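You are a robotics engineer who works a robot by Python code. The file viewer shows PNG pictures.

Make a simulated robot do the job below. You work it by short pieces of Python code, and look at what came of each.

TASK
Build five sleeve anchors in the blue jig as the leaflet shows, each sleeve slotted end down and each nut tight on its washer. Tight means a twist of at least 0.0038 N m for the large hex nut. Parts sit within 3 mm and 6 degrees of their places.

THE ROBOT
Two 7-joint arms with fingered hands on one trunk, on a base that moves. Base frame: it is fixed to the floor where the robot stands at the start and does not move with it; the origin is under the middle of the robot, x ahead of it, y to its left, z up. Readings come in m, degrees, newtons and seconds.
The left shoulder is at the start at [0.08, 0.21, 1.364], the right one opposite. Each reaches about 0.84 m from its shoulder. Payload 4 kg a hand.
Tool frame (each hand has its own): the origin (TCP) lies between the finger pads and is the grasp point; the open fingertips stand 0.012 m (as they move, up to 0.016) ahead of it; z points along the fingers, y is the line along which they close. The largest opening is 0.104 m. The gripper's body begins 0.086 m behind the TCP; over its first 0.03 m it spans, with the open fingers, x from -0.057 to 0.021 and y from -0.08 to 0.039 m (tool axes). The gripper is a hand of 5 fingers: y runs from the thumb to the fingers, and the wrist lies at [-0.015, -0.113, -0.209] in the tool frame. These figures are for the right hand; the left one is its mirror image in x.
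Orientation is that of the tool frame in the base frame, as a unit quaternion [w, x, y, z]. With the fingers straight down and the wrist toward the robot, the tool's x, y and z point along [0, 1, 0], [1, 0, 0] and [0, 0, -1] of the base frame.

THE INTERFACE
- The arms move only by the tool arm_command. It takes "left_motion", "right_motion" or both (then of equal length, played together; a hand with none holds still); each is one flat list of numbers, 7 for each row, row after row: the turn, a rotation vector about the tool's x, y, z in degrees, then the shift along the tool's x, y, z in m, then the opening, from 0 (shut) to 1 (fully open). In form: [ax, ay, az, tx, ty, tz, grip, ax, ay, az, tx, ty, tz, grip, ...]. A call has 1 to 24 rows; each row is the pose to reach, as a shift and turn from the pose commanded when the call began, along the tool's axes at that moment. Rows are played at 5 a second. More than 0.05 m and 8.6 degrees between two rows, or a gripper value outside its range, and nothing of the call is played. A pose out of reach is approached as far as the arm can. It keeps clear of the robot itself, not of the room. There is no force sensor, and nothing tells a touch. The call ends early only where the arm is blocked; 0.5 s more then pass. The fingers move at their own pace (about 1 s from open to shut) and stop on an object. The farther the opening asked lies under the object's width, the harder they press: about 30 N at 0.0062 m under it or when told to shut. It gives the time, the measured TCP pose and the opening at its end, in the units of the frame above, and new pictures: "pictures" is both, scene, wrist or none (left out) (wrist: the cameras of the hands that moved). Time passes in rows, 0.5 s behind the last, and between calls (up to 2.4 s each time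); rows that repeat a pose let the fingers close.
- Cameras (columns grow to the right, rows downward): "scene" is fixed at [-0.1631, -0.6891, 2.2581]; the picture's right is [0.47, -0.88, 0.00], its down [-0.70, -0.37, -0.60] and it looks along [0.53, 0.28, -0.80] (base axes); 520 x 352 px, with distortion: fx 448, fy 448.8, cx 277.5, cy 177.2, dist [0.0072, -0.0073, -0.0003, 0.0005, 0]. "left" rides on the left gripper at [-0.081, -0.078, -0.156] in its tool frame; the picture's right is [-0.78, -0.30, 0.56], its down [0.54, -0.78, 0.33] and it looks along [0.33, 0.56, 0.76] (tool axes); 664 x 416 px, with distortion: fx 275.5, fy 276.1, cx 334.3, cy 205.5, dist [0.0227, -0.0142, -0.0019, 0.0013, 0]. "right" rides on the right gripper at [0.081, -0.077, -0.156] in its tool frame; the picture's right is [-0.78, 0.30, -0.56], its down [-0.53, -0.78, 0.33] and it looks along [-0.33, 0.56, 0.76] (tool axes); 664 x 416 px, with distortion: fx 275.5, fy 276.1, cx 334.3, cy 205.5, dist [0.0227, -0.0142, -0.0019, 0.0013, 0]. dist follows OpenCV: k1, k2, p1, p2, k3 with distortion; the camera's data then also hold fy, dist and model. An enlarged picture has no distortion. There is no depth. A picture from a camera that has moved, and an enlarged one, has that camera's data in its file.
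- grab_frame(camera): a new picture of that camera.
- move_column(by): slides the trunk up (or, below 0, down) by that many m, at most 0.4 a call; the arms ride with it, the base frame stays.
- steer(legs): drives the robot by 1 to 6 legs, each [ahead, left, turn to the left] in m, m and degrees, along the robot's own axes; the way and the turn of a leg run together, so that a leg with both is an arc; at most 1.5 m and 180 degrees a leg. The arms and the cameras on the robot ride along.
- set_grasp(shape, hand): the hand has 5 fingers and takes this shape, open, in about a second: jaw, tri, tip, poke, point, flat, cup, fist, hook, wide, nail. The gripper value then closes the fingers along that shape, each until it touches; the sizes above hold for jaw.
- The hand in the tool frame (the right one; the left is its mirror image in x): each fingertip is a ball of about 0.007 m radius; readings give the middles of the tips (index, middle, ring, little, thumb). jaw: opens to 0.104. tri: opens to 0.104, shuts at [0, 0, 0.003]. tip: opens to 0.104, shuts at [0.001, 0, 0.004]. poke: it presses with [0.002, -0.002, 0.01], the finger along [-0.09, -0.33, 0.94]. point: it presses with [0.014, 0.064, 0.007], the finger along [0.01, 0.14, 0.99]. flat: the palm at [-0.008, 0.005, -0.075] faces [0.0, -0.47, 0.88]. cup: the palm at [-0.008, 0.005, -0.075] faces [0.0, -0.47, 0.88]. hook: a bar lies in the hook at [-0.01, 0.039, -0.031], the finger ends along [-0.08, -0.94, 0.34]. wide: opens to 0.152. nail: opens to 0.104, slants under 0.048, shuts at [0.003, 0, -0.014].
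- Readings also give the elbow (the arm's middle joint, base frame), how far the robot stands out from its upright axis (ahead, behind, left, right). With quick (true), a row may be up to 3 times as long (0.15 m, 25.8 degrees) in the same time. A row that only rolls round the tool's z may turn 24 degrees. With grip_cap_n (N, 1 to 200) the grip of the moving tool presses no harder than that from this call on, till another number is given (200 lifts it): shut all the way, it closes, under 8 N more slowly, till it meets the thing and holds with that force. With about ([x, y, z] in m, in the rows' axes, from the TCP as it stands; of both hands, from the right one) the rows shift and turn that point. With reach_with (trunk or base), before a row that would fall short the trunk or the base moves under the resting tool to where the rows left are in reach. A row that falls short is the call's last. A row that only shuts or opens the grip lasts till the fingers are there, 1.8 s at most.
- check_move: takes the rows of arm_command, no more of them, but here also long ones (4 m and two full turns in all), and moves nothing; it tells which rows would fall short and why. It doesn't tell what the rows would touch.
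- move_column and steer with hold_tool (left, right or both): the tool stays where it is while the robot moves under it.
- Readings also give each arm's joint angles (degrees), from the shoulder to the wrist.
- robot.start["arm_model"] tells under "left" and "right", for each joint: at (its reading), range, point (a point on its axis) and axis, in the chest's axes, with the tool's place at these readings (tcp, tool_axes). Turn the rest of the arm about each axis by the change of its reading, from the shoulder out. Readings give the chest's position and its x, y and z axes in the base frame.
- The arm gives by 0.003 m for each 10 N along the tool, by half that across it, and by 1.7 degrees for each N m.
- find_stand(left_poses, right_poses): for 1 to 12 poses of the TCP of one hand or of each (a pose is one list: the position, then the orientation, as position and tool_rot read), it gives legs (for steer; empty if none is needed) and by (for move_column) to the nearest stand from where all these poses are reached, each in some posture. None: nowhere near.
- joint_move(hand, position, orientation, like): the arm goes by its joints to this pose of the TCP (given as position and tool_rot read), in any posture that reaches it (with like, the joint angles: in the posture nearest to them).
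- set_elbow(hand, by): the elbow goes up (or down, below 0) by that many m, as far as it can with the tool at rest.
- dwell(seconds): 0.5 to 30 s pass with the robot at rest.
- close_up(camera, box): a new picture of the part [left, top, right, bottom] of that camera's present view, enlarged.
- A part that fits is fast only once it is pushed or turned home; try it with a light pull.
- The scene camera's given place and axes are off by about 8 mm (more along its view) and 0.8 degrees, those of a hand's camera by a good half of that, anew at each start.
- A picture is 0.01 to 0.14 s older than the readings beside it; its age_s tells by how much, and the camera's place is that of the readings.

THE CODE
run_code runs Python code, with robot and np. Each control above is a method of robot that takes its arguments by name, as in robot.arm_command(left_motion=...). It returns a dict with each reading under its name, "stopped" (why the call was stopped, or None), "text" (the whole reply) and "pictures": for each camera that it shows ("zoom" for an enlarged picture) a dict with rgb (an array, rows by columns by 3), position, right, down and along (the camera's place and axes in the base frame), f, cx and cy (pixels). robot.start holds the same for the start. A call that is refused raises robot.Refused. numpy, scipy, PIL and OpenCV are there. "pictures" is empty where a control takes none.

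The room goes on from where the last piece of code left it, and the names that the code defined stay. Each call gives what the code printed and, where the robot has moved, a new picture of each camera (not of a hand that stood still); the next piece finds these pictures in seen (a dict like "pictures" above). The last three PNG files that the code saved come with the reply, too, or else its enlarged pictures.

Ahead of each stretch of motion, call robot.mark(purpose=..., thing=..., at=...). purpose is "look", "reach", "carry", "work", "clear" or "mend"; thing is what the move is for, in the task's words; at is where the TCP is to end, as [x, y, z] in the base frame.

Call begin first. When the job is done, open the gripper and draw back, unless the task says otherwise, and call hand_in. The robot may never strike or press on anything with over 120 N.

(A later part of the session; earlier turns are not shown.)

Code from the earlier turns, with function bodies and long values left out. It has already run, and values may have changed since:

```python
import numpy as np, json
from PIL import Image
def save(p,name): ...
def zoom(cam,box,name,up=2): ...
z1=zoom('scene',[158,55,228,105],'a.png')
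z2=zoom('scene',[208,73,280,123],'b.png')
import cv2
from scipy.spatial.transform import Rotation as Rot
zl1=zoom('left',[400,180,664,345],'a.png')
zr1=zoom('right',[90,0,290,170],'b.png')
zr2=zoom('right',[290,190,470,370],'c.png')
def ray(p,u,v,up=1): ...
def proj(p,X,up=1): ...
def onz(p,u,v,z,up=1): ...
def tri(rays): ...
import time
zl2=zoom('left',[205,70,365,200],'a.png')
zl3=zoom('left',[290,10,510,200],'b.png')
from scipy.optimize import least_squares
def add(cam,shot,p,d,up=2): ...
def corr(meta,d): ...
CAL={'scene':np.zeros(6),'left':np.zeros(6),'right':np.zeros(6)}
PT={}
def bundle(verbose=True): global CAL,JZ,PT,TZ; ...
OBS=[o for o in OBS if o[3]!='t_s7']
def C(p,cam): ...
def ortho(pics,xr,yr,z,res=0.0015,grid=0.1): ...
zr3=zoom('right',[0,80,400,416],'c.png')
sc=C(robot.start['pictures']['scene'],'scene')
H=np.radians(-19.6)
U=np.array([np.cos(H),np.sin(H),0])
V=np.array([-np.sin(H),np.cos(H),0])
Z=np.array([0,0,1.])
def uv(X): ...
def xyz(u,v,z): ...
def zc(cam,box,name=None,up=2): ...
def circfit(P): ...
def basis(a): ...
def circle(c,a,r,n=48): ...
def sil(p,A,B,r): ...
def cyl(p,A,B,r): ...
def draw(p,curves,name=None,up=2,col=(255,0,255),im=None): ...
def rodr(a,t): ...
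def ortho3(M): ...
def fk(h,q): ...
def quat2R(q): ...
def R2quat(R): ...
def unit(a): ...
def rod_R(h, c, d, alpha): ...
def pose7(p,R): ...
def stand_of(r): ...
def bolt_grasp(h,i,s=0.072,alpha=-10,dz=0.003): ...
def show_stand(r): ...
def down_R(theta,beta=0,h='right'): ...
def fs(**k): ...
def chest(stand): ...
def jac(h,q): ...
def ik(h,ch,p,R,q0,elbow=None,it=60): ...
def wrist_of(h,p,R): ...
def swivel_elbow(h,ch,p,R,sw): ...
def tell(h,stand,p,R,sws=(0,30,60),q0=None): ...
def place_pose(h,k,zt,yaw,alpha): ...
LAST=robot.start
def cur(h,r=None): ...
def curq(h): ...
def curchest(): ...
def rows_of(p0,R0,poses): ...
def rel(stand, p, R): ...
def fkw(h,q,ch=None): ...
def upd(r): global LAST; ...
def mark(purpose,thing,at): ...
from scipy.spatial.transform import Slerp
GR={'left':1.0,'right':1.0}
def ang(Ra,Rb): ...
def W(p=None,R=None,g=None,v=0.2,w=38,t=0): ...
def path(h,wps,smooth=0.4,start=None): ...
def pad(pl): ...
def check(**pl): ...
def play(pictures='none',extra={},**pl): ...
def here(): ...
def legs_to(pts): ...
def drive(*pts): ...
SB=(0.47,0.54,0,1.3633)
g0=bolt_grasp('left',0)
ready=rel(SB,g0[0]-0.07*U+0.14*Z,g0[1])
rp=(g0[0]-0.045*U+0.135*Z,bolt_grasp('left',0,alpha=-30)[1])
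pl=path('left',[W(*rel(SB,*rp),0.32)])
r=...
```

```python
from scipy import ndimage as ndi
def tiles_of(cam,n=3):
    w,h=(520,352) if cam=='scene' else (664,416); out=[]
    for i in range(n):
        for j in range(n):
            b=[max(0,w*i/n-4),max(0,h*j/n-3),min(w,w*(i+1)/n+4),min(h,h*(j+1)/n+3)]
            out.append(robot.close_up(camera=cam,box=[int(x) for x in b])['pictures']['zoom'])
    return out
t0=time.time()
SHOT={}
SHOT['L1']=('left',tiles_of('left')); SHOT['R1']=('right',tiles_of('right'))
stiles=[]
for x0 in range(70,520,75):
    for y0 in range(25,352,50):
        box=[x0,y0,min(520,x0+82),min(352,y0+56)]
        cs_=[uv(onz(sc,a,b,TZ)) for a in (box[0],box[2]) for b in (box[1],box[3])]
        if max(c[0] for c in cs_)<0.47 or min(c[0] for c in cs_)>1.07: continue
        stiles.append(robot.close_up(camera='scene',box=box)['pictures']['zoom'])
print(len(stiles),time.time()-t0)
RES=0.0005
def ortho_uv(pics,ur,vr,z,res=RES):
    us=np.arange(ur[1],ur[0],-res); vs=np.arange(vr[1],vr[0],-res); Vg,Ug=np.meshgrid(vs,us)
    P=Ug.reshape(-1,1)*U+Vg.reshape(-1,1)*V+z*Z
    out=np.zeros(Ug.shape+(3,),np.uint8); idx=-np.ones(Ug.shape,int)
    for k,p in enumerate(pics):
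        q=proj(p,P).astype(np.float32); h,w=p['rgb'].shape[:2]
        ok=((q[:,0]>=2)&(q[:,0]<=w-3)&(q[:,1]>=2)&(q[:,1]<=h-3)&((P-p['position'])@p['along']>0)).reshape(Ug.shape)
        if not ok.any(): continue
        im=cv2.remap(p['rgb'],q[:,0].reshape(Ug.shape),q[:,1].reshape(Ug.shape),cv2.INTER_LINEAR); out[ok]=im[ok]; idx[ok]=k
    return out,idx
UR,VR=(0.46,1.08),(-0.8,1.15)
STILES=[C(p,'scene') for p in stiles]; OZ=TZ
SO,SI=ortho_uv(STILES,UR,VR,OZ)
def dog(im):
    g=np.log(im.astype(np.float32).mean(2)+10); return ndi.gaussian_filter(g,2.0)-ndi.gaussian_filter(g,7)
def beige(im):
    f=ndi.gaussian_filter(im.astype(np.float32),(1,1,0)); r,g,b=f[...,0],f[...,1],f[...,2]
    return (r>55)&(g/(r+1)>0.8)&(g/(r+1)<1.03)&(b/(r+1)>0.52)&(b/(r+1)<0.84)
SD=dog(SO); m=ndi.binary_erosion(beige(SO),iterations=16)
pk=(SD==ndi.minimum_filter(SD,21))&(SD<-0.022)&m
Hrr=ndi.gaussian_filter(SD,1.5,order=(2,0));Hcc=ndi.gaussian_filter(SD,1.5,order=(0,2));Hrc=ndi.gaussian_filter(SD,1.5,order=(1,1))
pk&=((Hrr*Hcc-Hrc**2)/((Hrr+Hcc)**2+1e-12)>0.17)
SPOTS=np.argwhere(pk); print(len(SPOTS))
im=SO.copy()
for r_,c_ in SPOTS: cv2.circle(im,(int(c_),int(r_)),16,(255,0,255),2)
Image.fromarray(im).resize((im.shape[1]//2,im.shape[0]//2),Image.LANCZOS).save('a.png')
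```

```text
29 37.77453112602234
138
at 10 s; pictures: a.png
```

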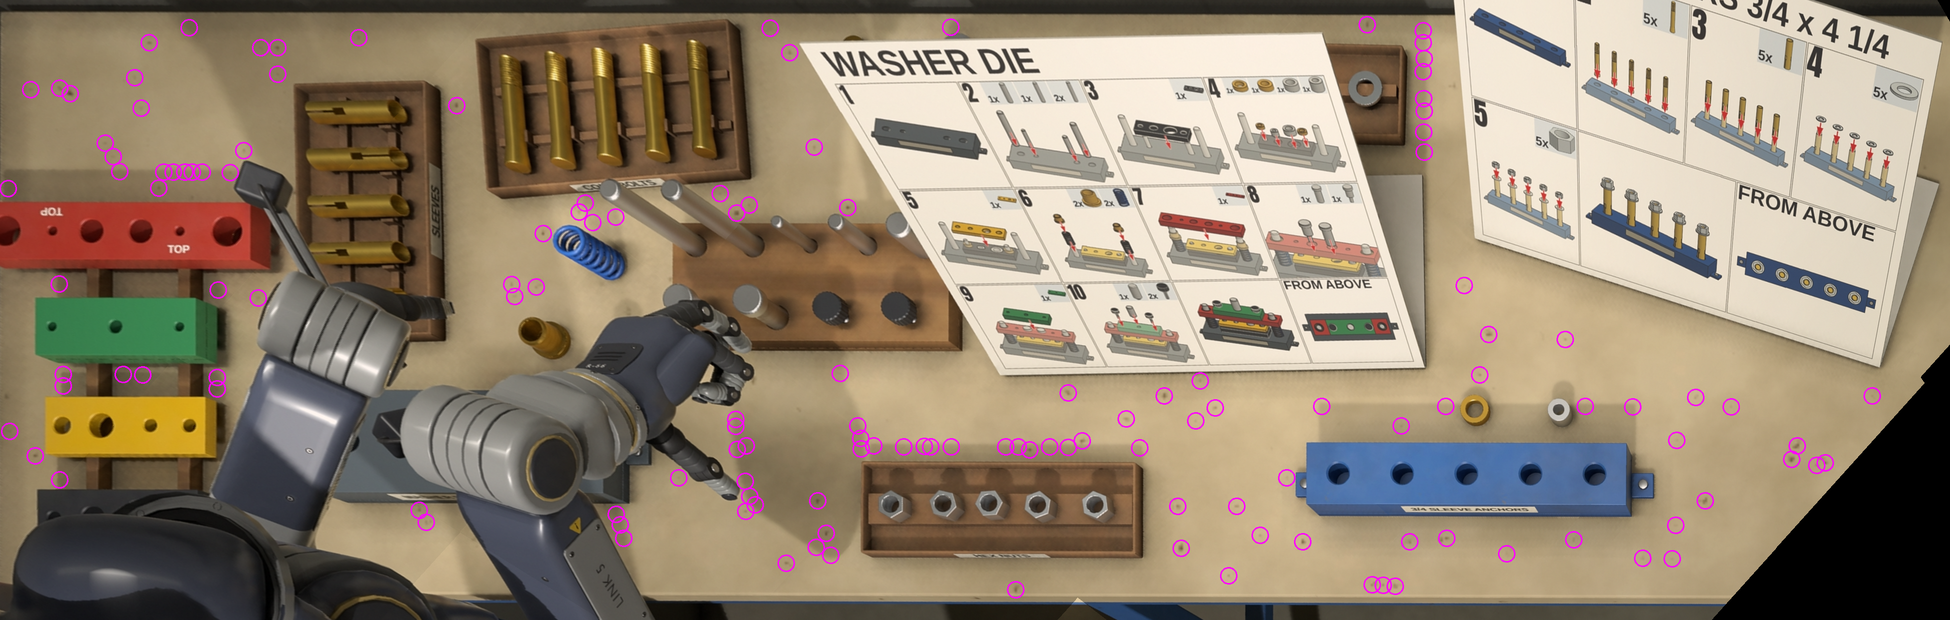

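```python
SHOT['L0']=('left',[zl1,zl2,zl3]); SHOT['R0']=('right',[zr1,zr2,zr3])
def meta(p): return {k:v for k,v in p.items() if k!='rgb'}
def rc2X(r_,c_,z): return xyz(UR[1]-r_*RES,VR[1]-c_*RES,z)
SPX=[rc2X(r_,c_,OZ) for r_,c_ in SPOTS]
SPOBS=[(meta(stiles[SI[r_,c_]]),proj(STILES[SI[r_,c_]],X)[0]) for (r_,c_),X in zip(SPOTS,SPX)]
def spot_pos(i,cal=None,tz=None):
    m,q=SPOBS[i]; return onz(corr(m,CAL['scene'] if cal is None else cal),q[0],q[1],TZ if tz is None else tz)
MATCH={}
def match(name,srch=16,thr=0.72):
    cam,pics=SHOT[name]; cp=[C(p,cam) for p in pics]; out=[]; hw=13; n=hw+srch+20
    g=np.arange(-n,n+1)*RES; dv,du=np.meshgrid(-g,-g)
    for i,(r_,c_) in enumerate(SPOTS):
        X=spot_pos(i); best=None
        if r_<hw or c_<hw or r_+hw>=SD.shape[0] or c_+hw>=SD.shape[1]: continue
        if np.linalg.norm(X-cp[0]['position'])>0.75 or (X-cp[0]['position'])@cp[0]['along']<0.05: continue
        for p,praw in zip(cp,pics):
            q=proj(p,X)[0]; h_,w_=p['rgb'].shape[:2]; mg=min(q[0],q[1],w_-q[0],h_-q[1])
            if mg>12 and (best is None or mg>best[0]): best=(mg,p,praw)
        if best is None: continue
        _,p,praw=best; q=proj(p,X+du.reshape(-1,1)*U+dv.reshape(-1,1)*V).astype(np.float32)
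        im=cv2.remap(p['rgb'],q[:,0].reshape(du.shape),q[:,1].reshape(du.shape),cv2.INTER_LINEAR,borderMode=cv2.BORDER_REPLICATE)
        d=dog(im)[20:-20,20:-20]; t=SD[r_-hw:r_+hw+1,c_-hw:c_+hw+1]
        cc=cv2.matchTemplate(np.ascontiguousarray(d),np.ascontiguousarray(t),cv2.TM_CCOEFF_NORMED); a,b=np.unravel_index(cc.argmax(),cc.shape)
        if cc[a,b]<thr or a in (0,2*srch) or b in (0,2*srch): continue
        ca=2*cc[a,b]-cc[a-1,b]-cc[a+1,b]; cb=2*cc[a,b]-cc[a,b-1]-cc[a,b+1]
        if min(ca,cb)<0.015: continue
        da=(cc[a+1,b]-cc[a-1,b])/(2*ca); db=(cc[a,b+1]-cc[a,b-1])/(2*cb)
        off=-np.array([a+da-srch,b+db-srch])*RES
        out.append((i,meta(praw),proj(p,X+off[0]*U+off[1]*V)[0],off,cc[a,b]))
    if len(out)>4:
        O=np.array([o[3] for o in out]); med=np.median(O,0); out=[o for o in out if np.linalg.norm(o[3]-med)<0.004]
    MATCH[name]=out
    if out: O=np.array([o[3] for o in out])*1000; print(name,len(out),'offset mm',np.median(O,0).round(2),'spread',O.std(0).round(2))
    else: print(name,'none')
    return out
for n in ('L0','R0','L1','R1'):
    o=match(n)
    for i,m,q,off,c in o: print('   ',i,uv(SPX[i])[:2].round(3),(off*1000).round(1),round(float(c),2))
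```

```text
L0 6 offset mm [1.23 0.67] spread [0.93 1.34]
    3 [1.052 0.38 ] [3.  4.2] 0.8
    10 [1.027 0.36 ] [1.8 0.8] 0.95
    24 [0.933 0.336] [1.4 1.2] 0.98
    83 [0.639 0.068] [0.2 0.5] 0.9
    98 [0.63 0.12] [0.4 0.5] 0.97
    137 [0.49  0.134] [1.  0.3] 0.93
R0 22 offset mm [0.17 0.23] spread [0.32 0.34]
    64 [0.687 0.082] [-0.3 -0.2] 0.97
    65 [ 0.684 -0.014] [-0.2 -0.1] 0.99
    73 [ 0.672 -0.065] [-0.3  0.4] 0.98
    74 [0.661 0.024] [-0.1 -0. ] 0.99
    76 [ 0.659 -0.046] [-0.4  0.3] 0.96
    83 [0.639 0.068] [-0.1  0.1] 0.92
    100 [ 0.62  -0.642] [-0.5  1.1] 0.98
    109 [ 0.579 -0.555] [-0.1  0.7] 0.99
    111 [ 0.574 -0.028] [0.3 0.5] 0.98
    112 [ 0.574 -0.087] [0.2 0.5] 0.98
    118 [ 0.555 -0.526] [-0.1  0.3] 0.93
    120 [ 0.544 -0.11 ] [0.3 0.1] 0.89
    124 [ 0.538 -0.153] [0.3 0.2] 0.99
    125 [ 0.538 -0.26 ] [ 0.1 -0.2] 0.98
    127 [ 0.532 -0.031] [0.4 0.5] 1.0
    130 [ 0.522 -0.493] [0.1 0.2] 0.97
    131 [ 0.521 -0.522] [0.2 0.2] 0.93
    133 [ 0.504 -0.079] [0.6 0.5] 0.92
    134 [ 0.495 -0.222] [ 0.4 -0. ] 0.99
    135 [ 0.494 -0.233] [ 0.3 -0.3] 0.98
    136 [ 0.494 -0.245] [ 0.3 -0.3] 0.99
    137 [0.49  0.134] [0.6 0.4] 1.0
L1 21 offset mm [ 0.04 -3.53] spread [0.67 1.28]
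    2 [1.052 0.961] [ 1.4 -0.6] 0.9
    5 [1.042 0.791] [ 0.3 -3.6] 0.93
    6 [1.038 1.001] [ 0.8 -2.4] 0.98
    8 [1.032 0.89 ] [ 0.5 -3.5] 0.93
    9 [1.032 0.872] [ 0.5 -3.5] 1.0
    13 [1.006 0.872] [ 0.3 -3.7] 0.93
    14 [1.003 1.015] [ 0.5 -2.5] 0.99
    15 [0.992 1.09 ] [ 0.5 -2.1] 0.99
    17 [0.986 1.08 ] [ 0.5 -2.1] 1.0
    19 [0.974 0.693] [-0.2 -4.4] 0.97
    20 [0.972 1.009] [ 0.3 -3. ] 0.97
    23 [0.937 1.045] [ 0.  -2.7] 0.98
    27 [0.924 1.037] [-0.2 -3.2] 0.96
    35 [0.892 0.992] [-0.2 -3.5] 0.97
    41 [0.868 0.571] [-0.9 -5. ] 0.91
    45 [0.847 0.607] [-0.6 -5.3] 0.95
    47 [0.796 0.638] [-0.8 -5.3] 0.98
    49 [0.793 0.614] [-0.8 -5.3] 0.99
    51 [0.784 0.635] [-0.7 -5.4] 0.98
    56 [0.706 1.087] [-1.3 -4.9] 0.89
    117 [0.555 0.53 ] [-0.8 -4.7] 0.91
R1 25 offset mm [-0.51  0.74] spread [0.65 1.06]
    1 [1.053 0.199] [-2.4  2.5] 0.74
    3 [1.052 0.38 ] [-0.9  1.9] 0.73
    10 [1.027 0.36 ] [-1.2  1. ] 0.96
    24 [0.933 0.336] [-0.5  1.2] 0.98
    40 [0.872 0.302] [-0.5  1. ] 0.98
    49 [0.793 0.614] [0.8 2.6] 0.98
    55 [0.707 0.31 ] [0.7 0.2] 0.85
    64 [0.687 0.082] [-0.6  0.2] 0.98
    78 [ 0.654 -0.251] [-1.2  1.1] 0.82
    83 [0.639 0.068] [-0.4 -0.2] 0.98
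    84 [0.634 0.404] [-0.4  1.8] 0.86
    85 [0.634 0.276] [-0.2  1.3] 0.97
    98 [0.63 0.12] [-0.2 -0.2] 0.97
    108 [0.579 0.332] [-0.5  0.7] 0.97
    110 [0.575 0.395] [-2.1  1.1] 0.97
    112 [ 0.574 -0.087] [-0.4 -0.5] 1.0
    114 [0.568 0.404] [-0.6  1.7] 0.96
    119 [0.547 0.324] [-0.6  0.5] 0.99
    120 [ 0.544 -0.11 ] [-0.5 -0.6] 0.99
    124 [ 0.538 -0.153] [-0.5 -0.6] 1.0
    125 [ 0.538 -0.26 ] [-0.5 -0.1] 0.99
    127 [ 0.532 -0.031] [-0.5 -0.9] 1.0
    132 [0.517 0.364] [-0.8  1. ] 0.96
    133 [ 0.504 -0.079] [-0.6 -1. ] 0.99
    137 [0.49  0.134] [ 0.  -1.1] 0.96
at 10 s; pictures: none, as the robot has not moved
```

```python
SD_={}  # per-shot pose corrections
def shotname(o): return o[1] if isinstance(o[1],str) else {'left':'L0','right':'R0','scene':'S'}[o[0]]
def frame(m): return np.array(m['position'],float),ortho3(np.c_[m['right'],m['down'],m['along']])
def nxy(m,u,v,up=1):
    o,d=ray(dict(m,position=np.zeros(3),right=np.array([1.,0,0]),down=np.array([0,1.,0]),along=np.array([0,0,1.])),u,v,up); return d[:2]/d[2]
SPN=np.array([nxy(m,*q) for m,q in SPOBS]); SFR=frame(SPOBS[0][0])
TOOLOBS=[]  # (cam, point in nominal camera frame, nxy, sigma m)
def app(fr,d): return fr[0]+fr[1]@d[:3],fr[1]@Rot.from_rotvec(d[3:]).as_matrix()
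def bundle2(verbose=True,sp=0.0006,sr=0.1):
    global CAL,PT,TZ,JZ,SD_,NZ,BZ
    cams=['scene','left','right']; shots=sorted(set(MATCH)|{shotname(o) for o in OBS if o[0]!='scene'})
    FR={s:frame(SHOT[s][1][0]) for s in shots}; FR['S']=SFR; CM={s:SHOT[s][0] for s in shots}; CM['S']='scene'
    names=sorted({o[3] for o in OBS}); ni={n:i for i,n in enumerate(names)}
    for n in names:
        if n not in PT: PT[n]=tri([ray(corr(o[2],CAL[o[0]]),o[4],o[5],o[6]) for o in OBS if o[3]==n])[0]
    MO={s:(np.array([ni[o[3]] for o in OBS if shotname(o)==s],int),np.array([nxy(o[2],o[4],o[5],o[6]) for o in OBS if shotname(o)==s]).reshape(-1,2)) for s in FR}
    MS={s:(np.array([o[0] for o in MATCH.get(s,[])],int),np.array([nxy(o[1],*o[2]) for o in MATCH.get(s,[])]).reshape(-1,2)) for s in shots}
    ns=len(shots); x0=np.r_[np.concatenate([CAL[c] for c in cams]),TZ,JZ,0.883,0.874,np.concatenate([SD_.get(s,np.zeros(6)) for s in shots]),np.ravel([PT[n] for n in names])]
    grp=[(np.array([i for i,n in enumerate(names) if f(n)],int),k,sg) for f,k,sg in ((lambda n:n.startswith('t_'),18,.0005),(lambda n:n[0]=='h' or n.startswith('jt_'),19,.0002),(lambda n:n.startswith('nut'),20,.0002),(lambda n:n.startswith('bc'),21,.0003))]
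    def res(x,det=False):
        cal={c:x[6*i:6*i+6] for i,c in enumerate(cams)}; P=x[22+6*ns:].reshape(-1,3); r=[]; D={}
        o,R=app(SFR,cal['scene']); d=np.c_[SPN,np.ones(len(SPN))]@R.T; SP=o+d*((x[18]-o[2])/d[:,2])[:,None]
        for k,s in enumerate(shots+['S']):
            fr=app(FR[s],cal[CM[s]])
            if s!='S': dd=x[22+6*k:28+6*k]; fr=app(fr,dd); r+=[dd[:3]/sp,dd[3:]/np.radians(sr)]
            X=(P[MO[s][0]]-fr[0])@fr[1]; e1=(X[:,:2]/X[:,2:]-MO[s][1])*X[:,2:]/0.0006; r.append(e1.ravel()); e2=np.zeros((0,2))
            if s!='S': X=(SP[MS[s][0]]-fr[0])@fr[1]; e2=(X[:,:2]/X[:,2:]-MS[s][1])*X[:,2:]/0.0003; r.append(e2.ravel())
            D[s]=(e1*0.6,e2*0.3)
        if det: return D
        for c,Xc,q,sg in TOOLOBS:
            X=Rot.from_rotvec(cal[c][3:]).as_matrix().T@(Xc-cal[c][:3]); r.append((X[:2]/X[2]-q)*X[2]/sg)
        r+=[cal['scene'][:3]/[0.005,0.005,0.010],cal['scene'][3:]/np.radians(0.5)]
        for c in ('left','right'): r+=[cal[c][:3]/[0.003,0.003,0.005],cal[c][3:]/np.radians(0.3)]
        for ii,k,sg in grp: r.append((P[ii,2]-x[k])/sg)
        for f in EXTRA: r.append(np.atleast_1d(f(x)))
        return np.concatenate(r)
    s=least_squares(res,x0,loss='soft_l1',x_scale=0.001,max_nfev=40); x=s.x
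    CAL={c:x[6*i:6*i+6] for i,c in enumerate(cams)}; TZ,JZ,NZ,BZ=x[18:22]; SD_={sn:x[22+6*k:28+6*k] for k,sn in enumerate(shots)}; PT.update(zip(names,x[22+6*ns:].reshape(-1,3)))
    sd=np.sqrt(np.diag(np.linalg.pinv(s.jac.T@s.jac)))
    if verbose:
        for i,c in enumerate(cams): print(c,(CAL[c][:3]*1000).round(1),np.degrees(CAL[c][3:]).round(2),'sd',(sd[6*i:6*i+3]*1000).round(1),np.degrees(sd[6*i+3:6*i+6]).round(2))
        print('levels',x[18:22],sd[18:22]); D=res(x,True)
        for sn in shots[-12:]: print(' ',sn,(SD_[sn][:3]*1000).round(1),np.degrees(SD_[sn][3:]).round(2),'res mm',[round(float(np.median(np.abs(e))),2) if len(e) else None for e in D[sn]],len(D[sn][1]))
EXTRA=[]
t0=time.time(); bundle2(); print(time.time()-t0)
zl4=zc('left',[480,170,664,416],'a.png'); zl5=zc('left',[325,100,535,230],'b.png'); zl6=zc('left',[270,190,400,350],'c.png')
```

```text
scene [0.8 1.4 6. ] [ 0.24 -0.59 -0.31] sd [2.4 2.  4.4] [0.04 0.07 0.09]
left [ 2.1 -4.8 -2.6] [-0.02 -0.02  0.03] sd [1.3 1.3 2.9] [0.09 0.1  0.12]
right [-0.8  0.2  1.4] [ 0.29  0.39 -0.08] sd [2.2 1.2 2.4] [0.11 0.1  0.1 ]
levels [0.8598 0.8943 0.8862 0.8768] [0.0031 0.0031 0.0032 0.0037]
  L0 [-0.1 -0.1 -0.6] [-0.01  0.04  0.  ] res mm [0.14, 0.21] 6
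  L1 [0.2 0.  0.5] [ 0.01 -0.04  0.  ] res mm [None, 0.09] 21
  R0 [-0.  -0.5 -0.5] [ 0.03 -0.02 -0.02] res mm [0.19, 0.13] 22
  R1 [-0.   0.5  0.5] [-0.    0.05  0.01] res mm [None, 0.12] 25
1.7434313297271729
at 10 s; pictures: a.png, b.png, c.png
```

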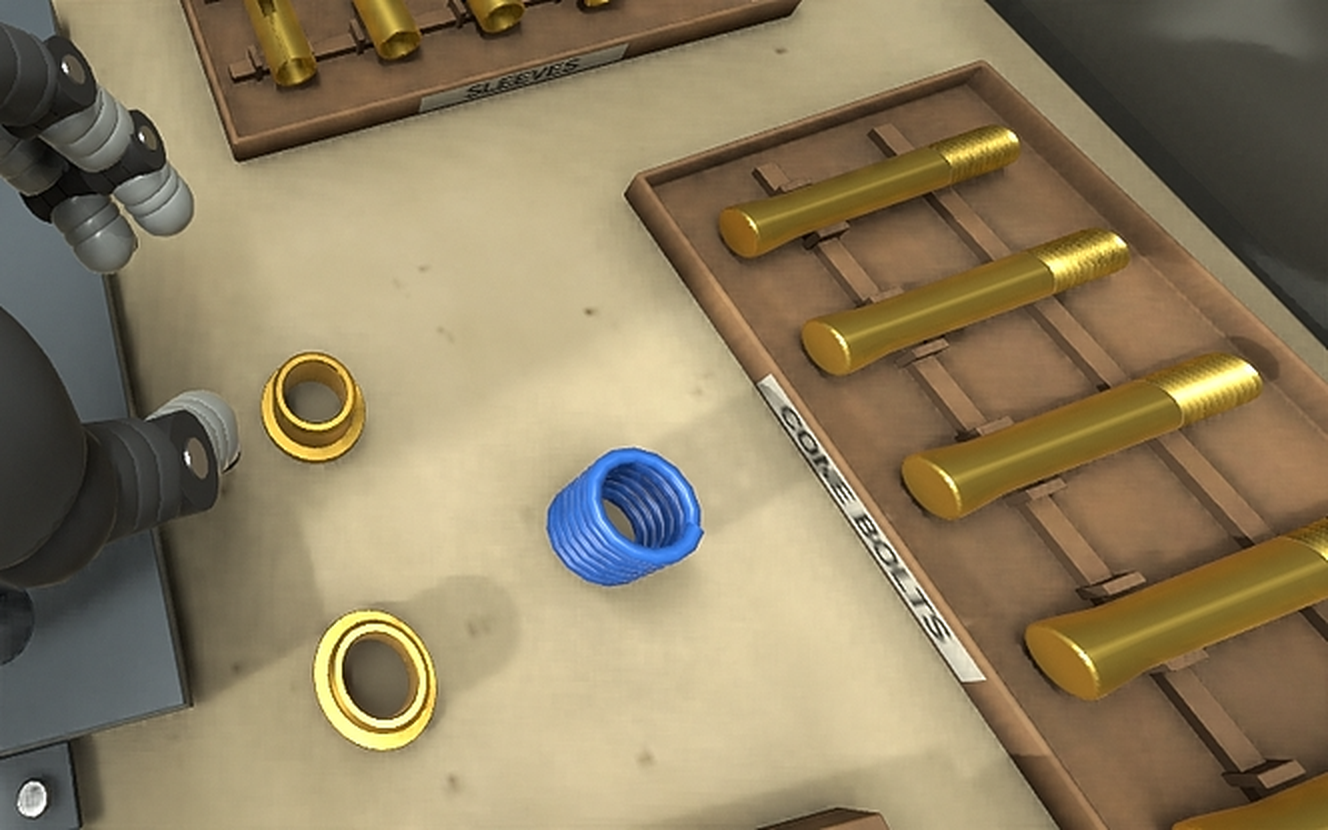

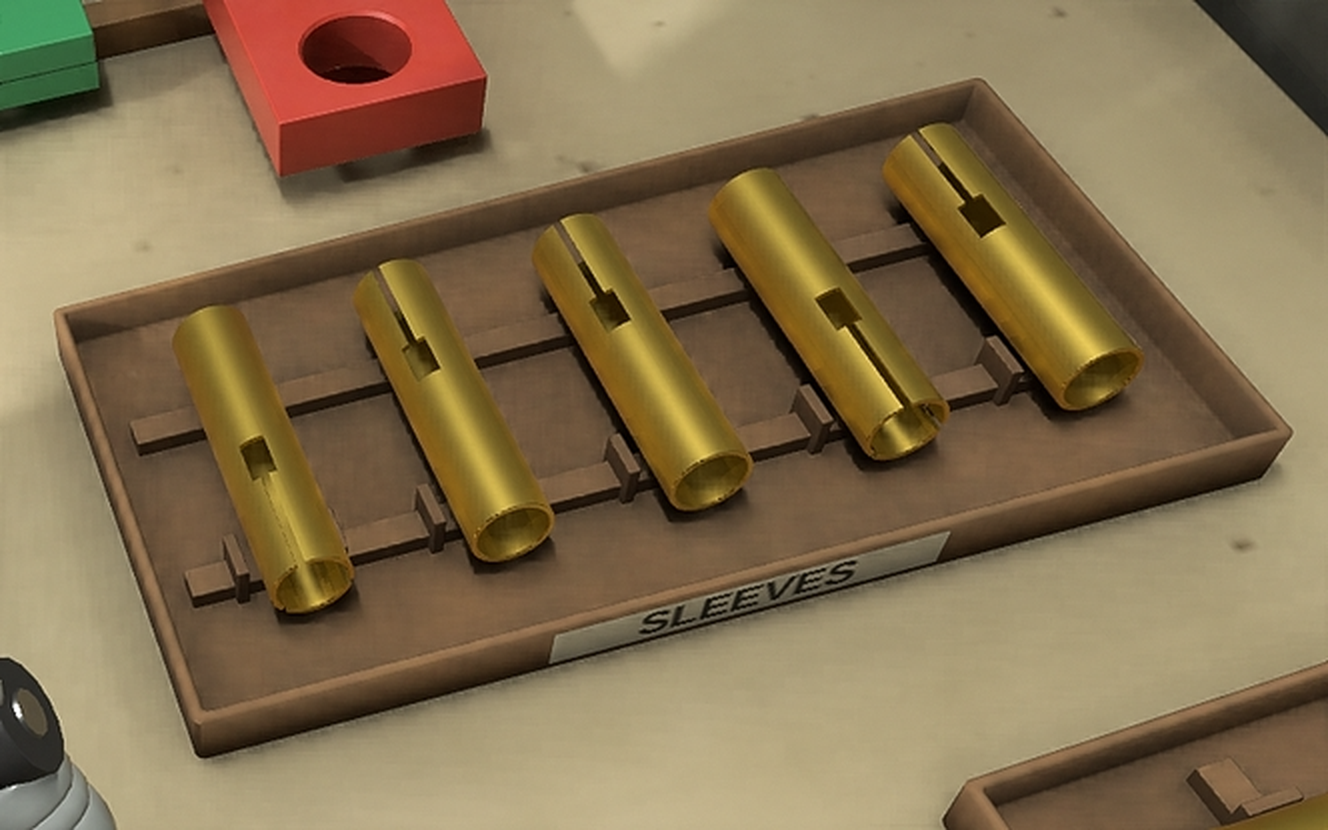

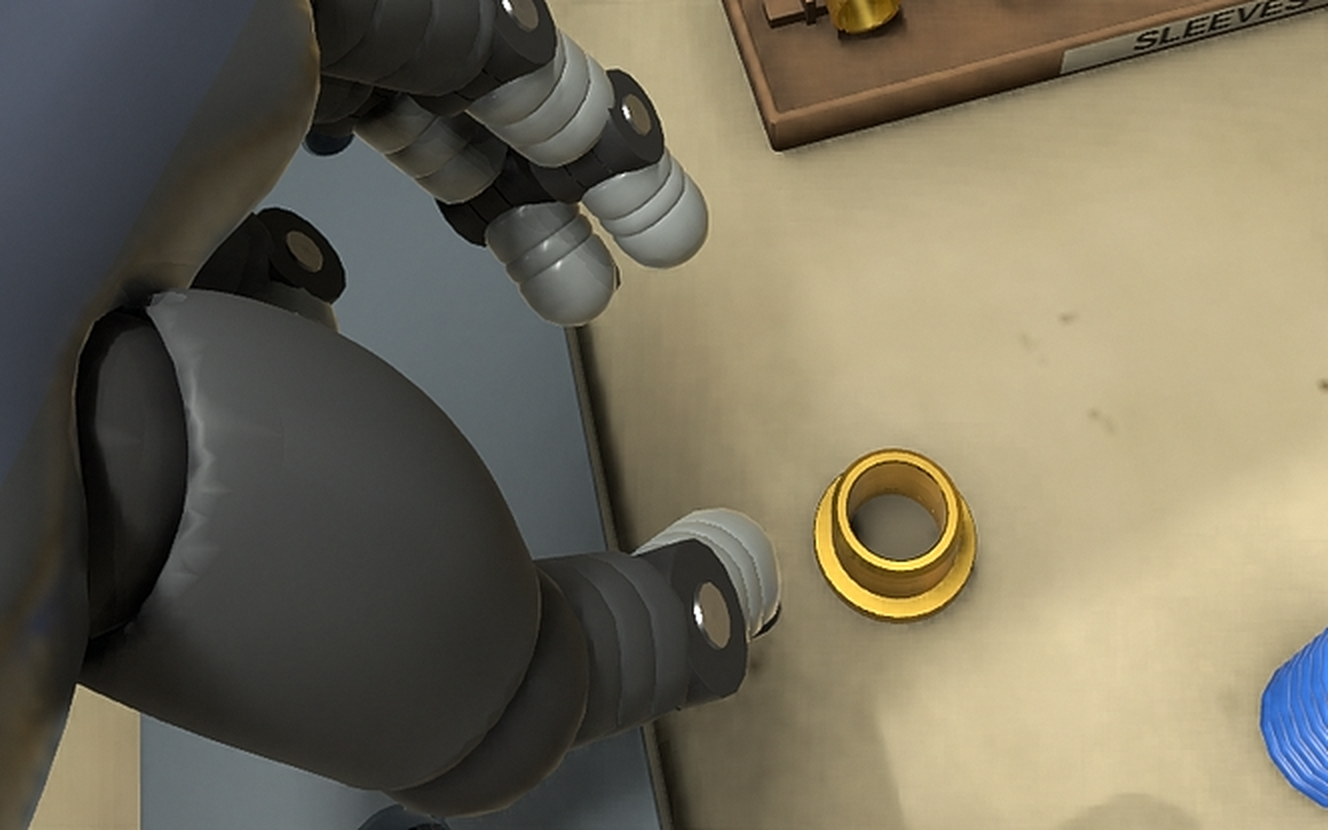

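```python
def lab(p):
    if '_lab' not in p: p['_lab']=ndi.gaussian_filter(cv2.cvtColor(p['rgb'],cv2.COLOR_RGB2LAB).astype(np.float32)*[0.6,1.5,1.5],(0.7,0.7,0))
    return p['_lab']
def edge_search(p,q,nrm,rng,thr=2.0):
    L=lab(p); t=np.arange(-rng,rng+0.01,0.5); xy=q[:,None,:]+t[None,:,None]*nrm[:,None,:]; tg=np.c_[-nrm[:,1],nrm[:,0]]
    pr=0
    for s in (-1,0,1):
        w=xy+s*tg[:,None,:]; pr=pr+np.stack([ndi.map_coordinates(L[...,c],[w[...,1],w[...,0]],order=1,mode='nearest') for c in range(3)],-1)/3
    g=np.linalg.norm(pr[:,2:]-pr[:,:-2],axis=-1); tt=t[1:-1]; gw=g*np.exp(-0.5*(tt/(rng*0.9))**2); k=np.clip(gw.argmax(1),1,g.shape[1]-2); i=np.arange(len(q))
    a,b,c=g[i,k-1],g[i,k],g[i,k+1]; d=np.clip((c-a)/(2*(2*b-a-c)+1e-9),-1,1)
    h_,w_=L.shape[:2]; ok=(b>thr)&(b>=a)&(b>=c)&(q[:,0]>2)&(q[:,0]<w_-3)&(q[:,1]>2)&(q[:,1]<h_-3)
    return q+(tt[k]+0.5*d)[:,None]*nrm,ok
def samples(p,curves):
    Q=[];N=[]
    for c in curves:
        q=proj(p,c); tg=np.gradient(q,axis=0); tg/=np.linalg.norm(tg,axis=1)[:,None]+1e-9; Q.append(q);N.append(np.c_[tg[:,1],-tg[:,0]])
    return np.vstack(Q),np.vstack(N)
def efit(pics,model,x0,prior=None,rngs=(0.003,0.0015,0.0008,0.0006),names=None,keep=None):
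    # model(x,p,k)-> list of 3D polylines; search range in m at the thing
    x=np.array(x0,float)
    for rg in rngs:
        data=[]
        for k,p in enumerate(pics):
            cs=model(x,p,k); q,n=samples(p,cs); sc_=p['f']/((np.vstack(cs).mean(0)-p['position'])@p['along'])
            e,ok=edge_search(p,q,n,max(2.5,rg*sc_)); 
            if keep: ok&=keep(p,e,n,k)
            data.append((e,n,ok,sc_))
        def res(x):
            r=[]
            for k,(p,(e,n,ok,sc_)) in enumerate(zip(pics,data)):
                q=proj(p,np.vstack(model(x,p,k))); r.append((((q-e)*n).sum(1))[ok]/sc_/max(0.00012,rg/8))
            if prior: r.append(np.atleast_1d(prior(x)))
            return np.concatenate(r)
        s=least_squares(res,x,loss='cauchy',x_scale=0.001); x=s.x
    info=[]
    for k,(p,(e,n,ok,sc_)) in enumerate(zip(pics,data)):
        q=proj(p,np.vstack(model(x,p,k))); d=np.abs(((q-e)*n).sum(1))/sc_; good=ok&(d<0.0003); info.append(f'{good.sum()}/{len(ok)}')
        if names and names[k]:
            im=draw(p,model(x,p,k))
            for a,g_ in zip(e[ok],good[ok]): cv2.circle(im,(int(round(a[0]*2+.5)),int(round(a[1]*2+.5))),2,(0,255,0) if g_ else (255,0,0),-1)
            Image.fromarray(im).save(names[k])
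    try: sd=np.sqrt(np.diag(np.linalg.inv(s.jac.T@s.jac)))
    except Exception: sd=None
    return x,info,sd
def arc(c,a,r,toward,half,n=24):
    a=unit(a); e1=unit(toward-a*(toward@a)); e2=np.cross(a,e1); t=np.radians(np.linspace(-half,half,n))[:,None]; return c+r*(np.cos(t)*e1+np.sin(t)*e2)
def tipsw(h,r=None):
    r=r or LAST; p,R=cur(h,r); return np.array(r[h+'_fingertips'])@R.T+p
def raw_zoom(cam,box): return robot.close_up(camera=cam,box=[int(round(b)) for b in box])['pictures']['zoom']
def tipfit(h,praw,items,name):
    p=C(praw,h); tp=tipsw(h); im=None
    for i,(u,v),d2,half in items:
        o,d=ray(p,u,v,2); dist=np.linalg.norm(tp[i]-o); c0=o+d*dist; e1,e2=basis(d); tw=d2[0]*p['right']+d2[1]*p['down']
        mod=lambda x,p_,k:[arc(c0+x[0]*e1+x[1]*e2,d,x[2],tw,half,30)]
        x,info,sd=efit([p],mod,[0,0,0.007],rngs=(0.001,0.0005,0.0004)); c=c0+x[0]*e1+x[1]*e2
        q=proj(p,c)[0]; fr=frame(praw); Xc=fr[1].T@(tp[i]-fr[0]); n_=nxy(praw,*q)
        print(h,i,'r',round(x[2]*1000,2),info,'raw miss mm',((n_-Xc[:2]/Xc[2])*Xc[2]*1000).round(2),'cal miss',((q-proj(p,tp[i])[0])/p['f']*Xc[2]*1000).round(2))
        im=draw(p,mod(x,p,0)+[tp[i][None]],im=im); items_out.append((h,Xc,n_,0.0007))
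    Image.fromarray(im).save(name)
items_out=[]
pz=raw_zoom('left',[270,190,400,350]); tipfit('left',pz,[(0,(661,219),(0.7,0.7),75),(1,(568,277),(0.2,1),70),(4,(722,565),(0.7,-0.7),65)],'a.png')
pr=raw_zoom('right',[270,160,400,390]); Image.fromarray(draw(C(pr,'right'),[t[None] for t in tipsw('right')])).save('b.png')
```

```text
left 0 r 6.85 ['30/30'] raw miss mm [-2.98  5.02] cal miss [-0.94  0.49]
left 1 r 6.49 ['28/30'] raw miss mm [-2.07  4.86] cal miss [-0.2   0.44]
left 4 r 7.14 ['22/30'] raw miss mm [-3.22  3.35] cal miss [-1.08 -0.53]
at 10 s; pictures: a.png, b.png
```

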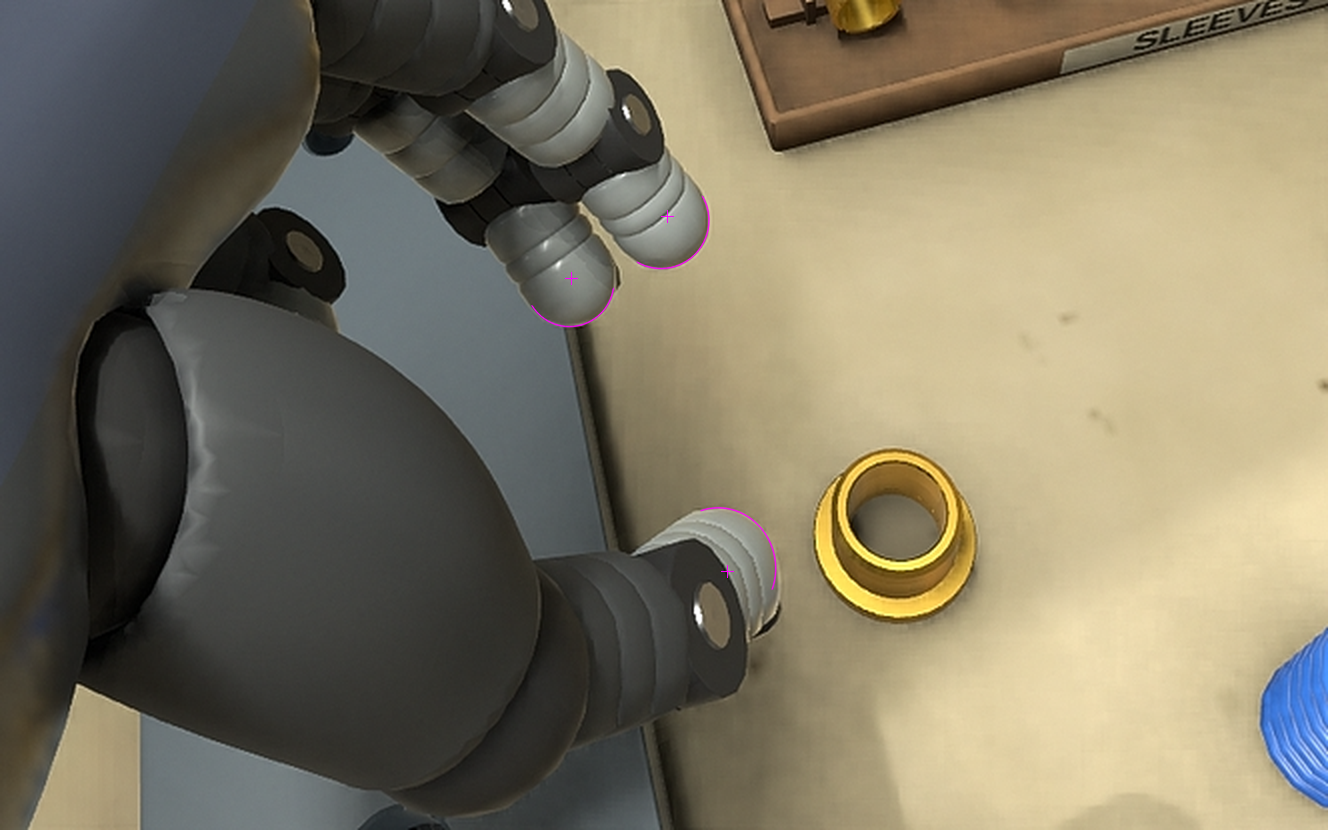

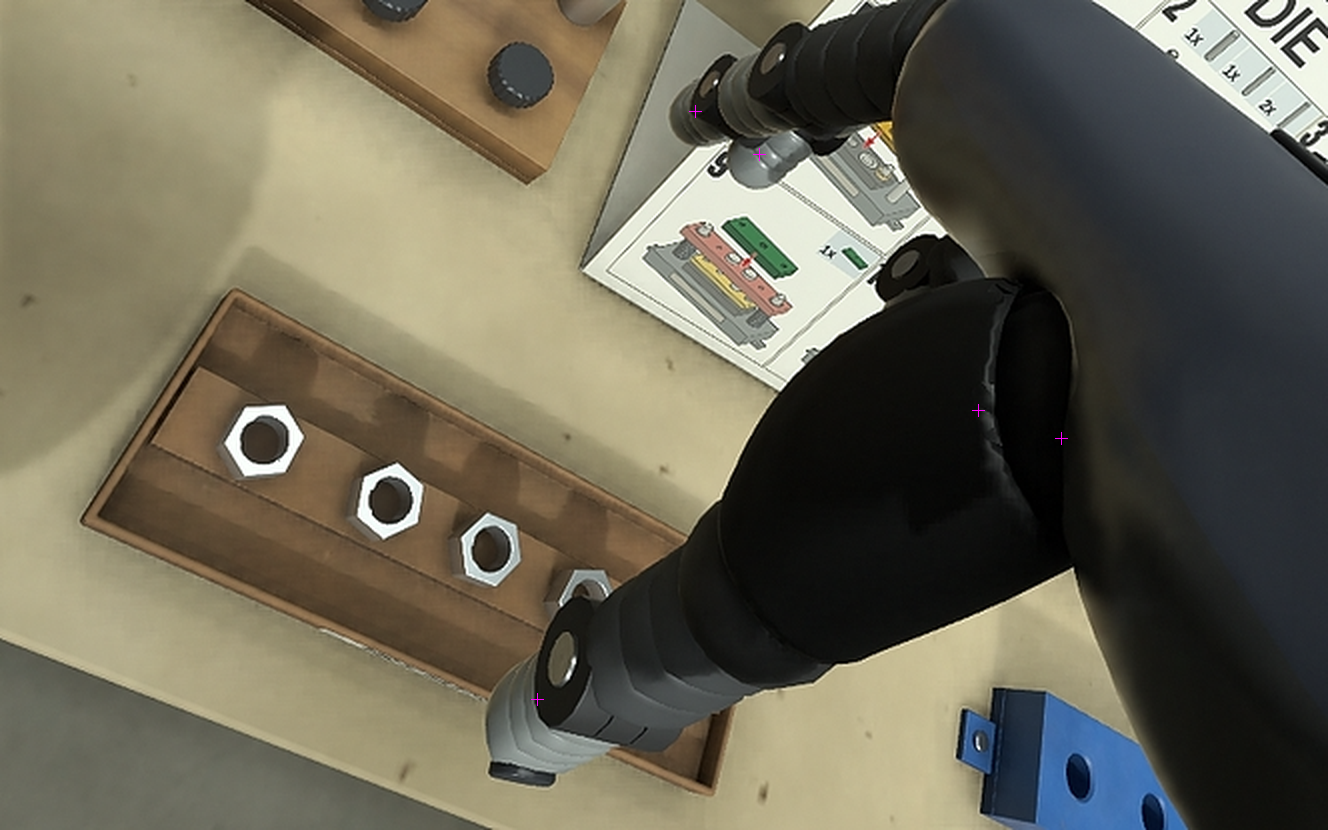

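```python
tipfit('right',pr,[(0,(698,114),(-1,0.3),65),(1,(758,160),(-0.5,0.9),65)],'c.png')
TOOLOBS+=items_out; items_out=[]
bundle2()
def RC(p,cam,shot=None):
    # re-correct a raw picture with the present calibration
    m=C(p,cam)
    if shot in SD_: rgb=m['rgb']; m=corr(meta(m),SD_[shot]); m['rgb']=rgb
    return m
def axis_of(x,a0):
    e1,e2=basis(a0); return unit(a0+x[0]*e1+x[1]*e2)
def line(A,B,n): return A+np.linspace(0,1,n)[:,None]*(B-A)
def sils(p,A,B,r,n=25): return [line(s[0],s[1],n) for s in sil(p,A,B,r)]
def endarc(p,c,out,r,n=20):
    # outline of a rod's end at c whose outward normal is out
    w=unit(p['position']-c); facing=w@out>0
    return arc(c,out,r,-w,170 if facing else 75,n*2 if facing else n) if False else (arc(c,out,r,-w,80,n) if facing else arc(c,out,r,w,80,n))
LB,RB,LS,RS=0.107,0.0079,0.080,0.0095
def bolt_model(p,A,a,L=None,r=None):
    L=L or LB; r=r or RB
    return sils(p,A+0.020*a,A+(L-0.003)*a,r,40)+[endarc(p,A+0.0003*a,-a,0.0093),endarc(p,A+(L-0.0008)*a,a,r-0.0003)]
def sleeve_model(p,A,a,L=None,r=None):
    L=L or LS; r=r or RS
    return sils(p,A+0.002*a,A+(L-0.002)*a,r,40)+[endarc(p,A,-a,r),endarc(p,A+L*a,a,r)]
def fit_rod(pics,kind,A0,a0,names=None,free=False,prior=None,rngs=(0.003,0.0015,0.0008,0.0006),keep=None):
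    f=bolt_model if kind=='bolt' else sleeve_model; L0,r0=(LB,RB) if kind=='bolt' else (LS,RS)
    mod=lambda x,p,k:f(p,A0+x[:3],axis_of(x[3:5]*10,a0),*((L0+x[5],r0+x[6]) if free else ()))
    pr=lambda x:np.r_[x/0.005,prior(A0+x[:3],axis_of(x[3:5]*10,a0)) if prior else []]
    x,info,sd=efit(pics,mod,np.zeros(7 if free else 5),pr,rngs,names,keep)
    return A0+x[:3],axis_of(x[3:5]*10,a0),info,x,sd
sb_raw=raw_zoom('scene',[208,73,280,123]); ss_raw=raw_zoom('scene',[158,55,228,105])
lb_raw=raw_zoom('left',[470,185,664,400]); ls_raw=raw_zoom('left',[325,100,535,230])
Sb,Ss,Lb,Ls=RC(sb_raw,'scene'),RC(ss_raw,'scene'),RC(lb_raw,'left','L1'),RC(ls_raw,'left','L1')
Z1,Z2=RC(z1,'scene'),RC(z2,'scene')
BOLT=[];SLV=[]
for i,(a,b) in enumerate([((187,287),(428,125)),((283,352),(524,188)),((382,422),(624,255)),((487,494),(728,324)),((590,568),(832,393))]):
    A=onz(Z2,*a,TZ+0.016,2);B=onz(Z2,*b,TZ+0.016,2)
    A,a_,info,x,sd=fit_rod([Sb,Lb],'bolt',A,unit(B-A),names=['a.png','b.png'] if i==0 else None,free=True)
    print('bolt',i,uv(A),uv(a_),'L,r',LB+x[5],RB+x[6],info); BOLT.append((A,A+a_*LB))
for i,(a,b) in enumerate([((220,422),(370,549)),((336,356),(487,480)),((450,292),(601,416)),((563,230),(714,350)),((673,168),(824,286))]):
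    A=onz(Z1,*b,TZ+0.0175,2);B=onz(Z1,*a,TZ+0.0175,2)
    A,a_,info,x,sd=fit_rod([Ss,Ls],'sleeve',A,unit(B-A),names=[None,'c.png'] if i==2 else None,free=True)
    print('sleeve',i,uv(A),uv(a_),'L,r',LS+x[5],RS+x[6],info); SLV.append((A,A+a_*(LS+x[5])))
```

```text
right 0 r 6.56 ['30/30'] raw miss mm [0.25 1.99] cal miss [0.87 1.11]
right 1 r 7.05 ['25/30'] raw miss mm [-1.02  1.84] cal miss [-0.42  0.85]
scene [0.9 1.2 6.8] [ 0.24 -0.59 -0.3 ] sd [2.2 1.4 2.8] [0.04 0.07 0.09]
left [ 2.7 -5.  -2.4] [-0.01 -0.03  0.04] sd [0.6 0.6 1.3] [0.09 0.09 0.12]
right [-0.9 -0.6  1.7] [ 0.29  0.39 -0.07] sd [0.8 0.6 1.3] [0.1 0.1 0.1]
levels [0.8598 0.8943 0.8862 0.877 ] [0.0013 0.0014 0.0014 0.0024]
  L0 [-0.4 -0.2 -0.3] [-0.    0.01  0.  ] res mm [0.15, 0.22] 6
  L1 [0.1 0.1 0.4] [ 0.   -0.04  0.01] res mm [None, 0.1] 21
  R0 [ 0.  -0.3 -0.4] [ 0.01 -0.02 -0.01] res mm [0.2, 0.13] 22
  R1 [0.  0.8 0.5] [-0.02  0.06  0.01] res mm [None, 0.12] 25
bolt 0 [0.9022 0.6127 0.8762] [0.9969 0.0791 0.0008] L,r 0.10705732541361186 0.007751306670647731 ['98/120', '109/120']
bolt 1 [0.9056 0.568  0.8766] [ 0.9968  0.0805 -0.0008] L,r 0.10708731191097944 0.007765533519268455 ['113/120', '114/120']
bolt 2 [0.9092 0.522  0.8767] [ 0.9967  0.0806 -0.0013] L,r 0.10709795491520264 0.007775360234674204 ['111/120', '104/120']
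bolt 3 [0.9129 0.4748 0.8767] [0.9968 0.0795 0.0004] L,r 0.10705836831670494 0.0077962671680636055 ['103/120', '76/120']
bolt 4 [0.9173 0.4298 0.8759] [ 0.9953  0.0947 -0.021 ] L,r 0.10845306115450666 0.007740471280914033 ['109/120', '0/120']
sleeve 0 [0.773  0.7264 0.8765] [-0.0154  0.9995 -0.0279] L,r 0.0819628788987373 0.009634465743418804 ['15/120', '115/120']
sleeve 1 [0.8191 0.7271 0.8768] [-0.0161  0.9998 -0.0139] L,r 0.08102507506464507 0.009600108796251236 ['90/120', '108/120']
sleeve 2 [0.8651 0.7284 0.877 ] [-0.0001  0.9992 -0.0389] L,r 0.08249741669272649 0.009633025106376461 ['91/120', '108/120']
sleeve 3 [0.9102 0.728  0.8786] [-0.0138  0.9998 -0.0117] L,r 0.08031230585226941 0.009538279889153463 ['88/120', '106/120']
sleeve 4 [0.9561 0.7287 0.8788] [-0.0299  0.9995  0.0109] L,r 0.07902788531405863 0.009478595888440102 ['80/120', '100/120']
at 10 s; pictures: a.png, b.png, c.png
```

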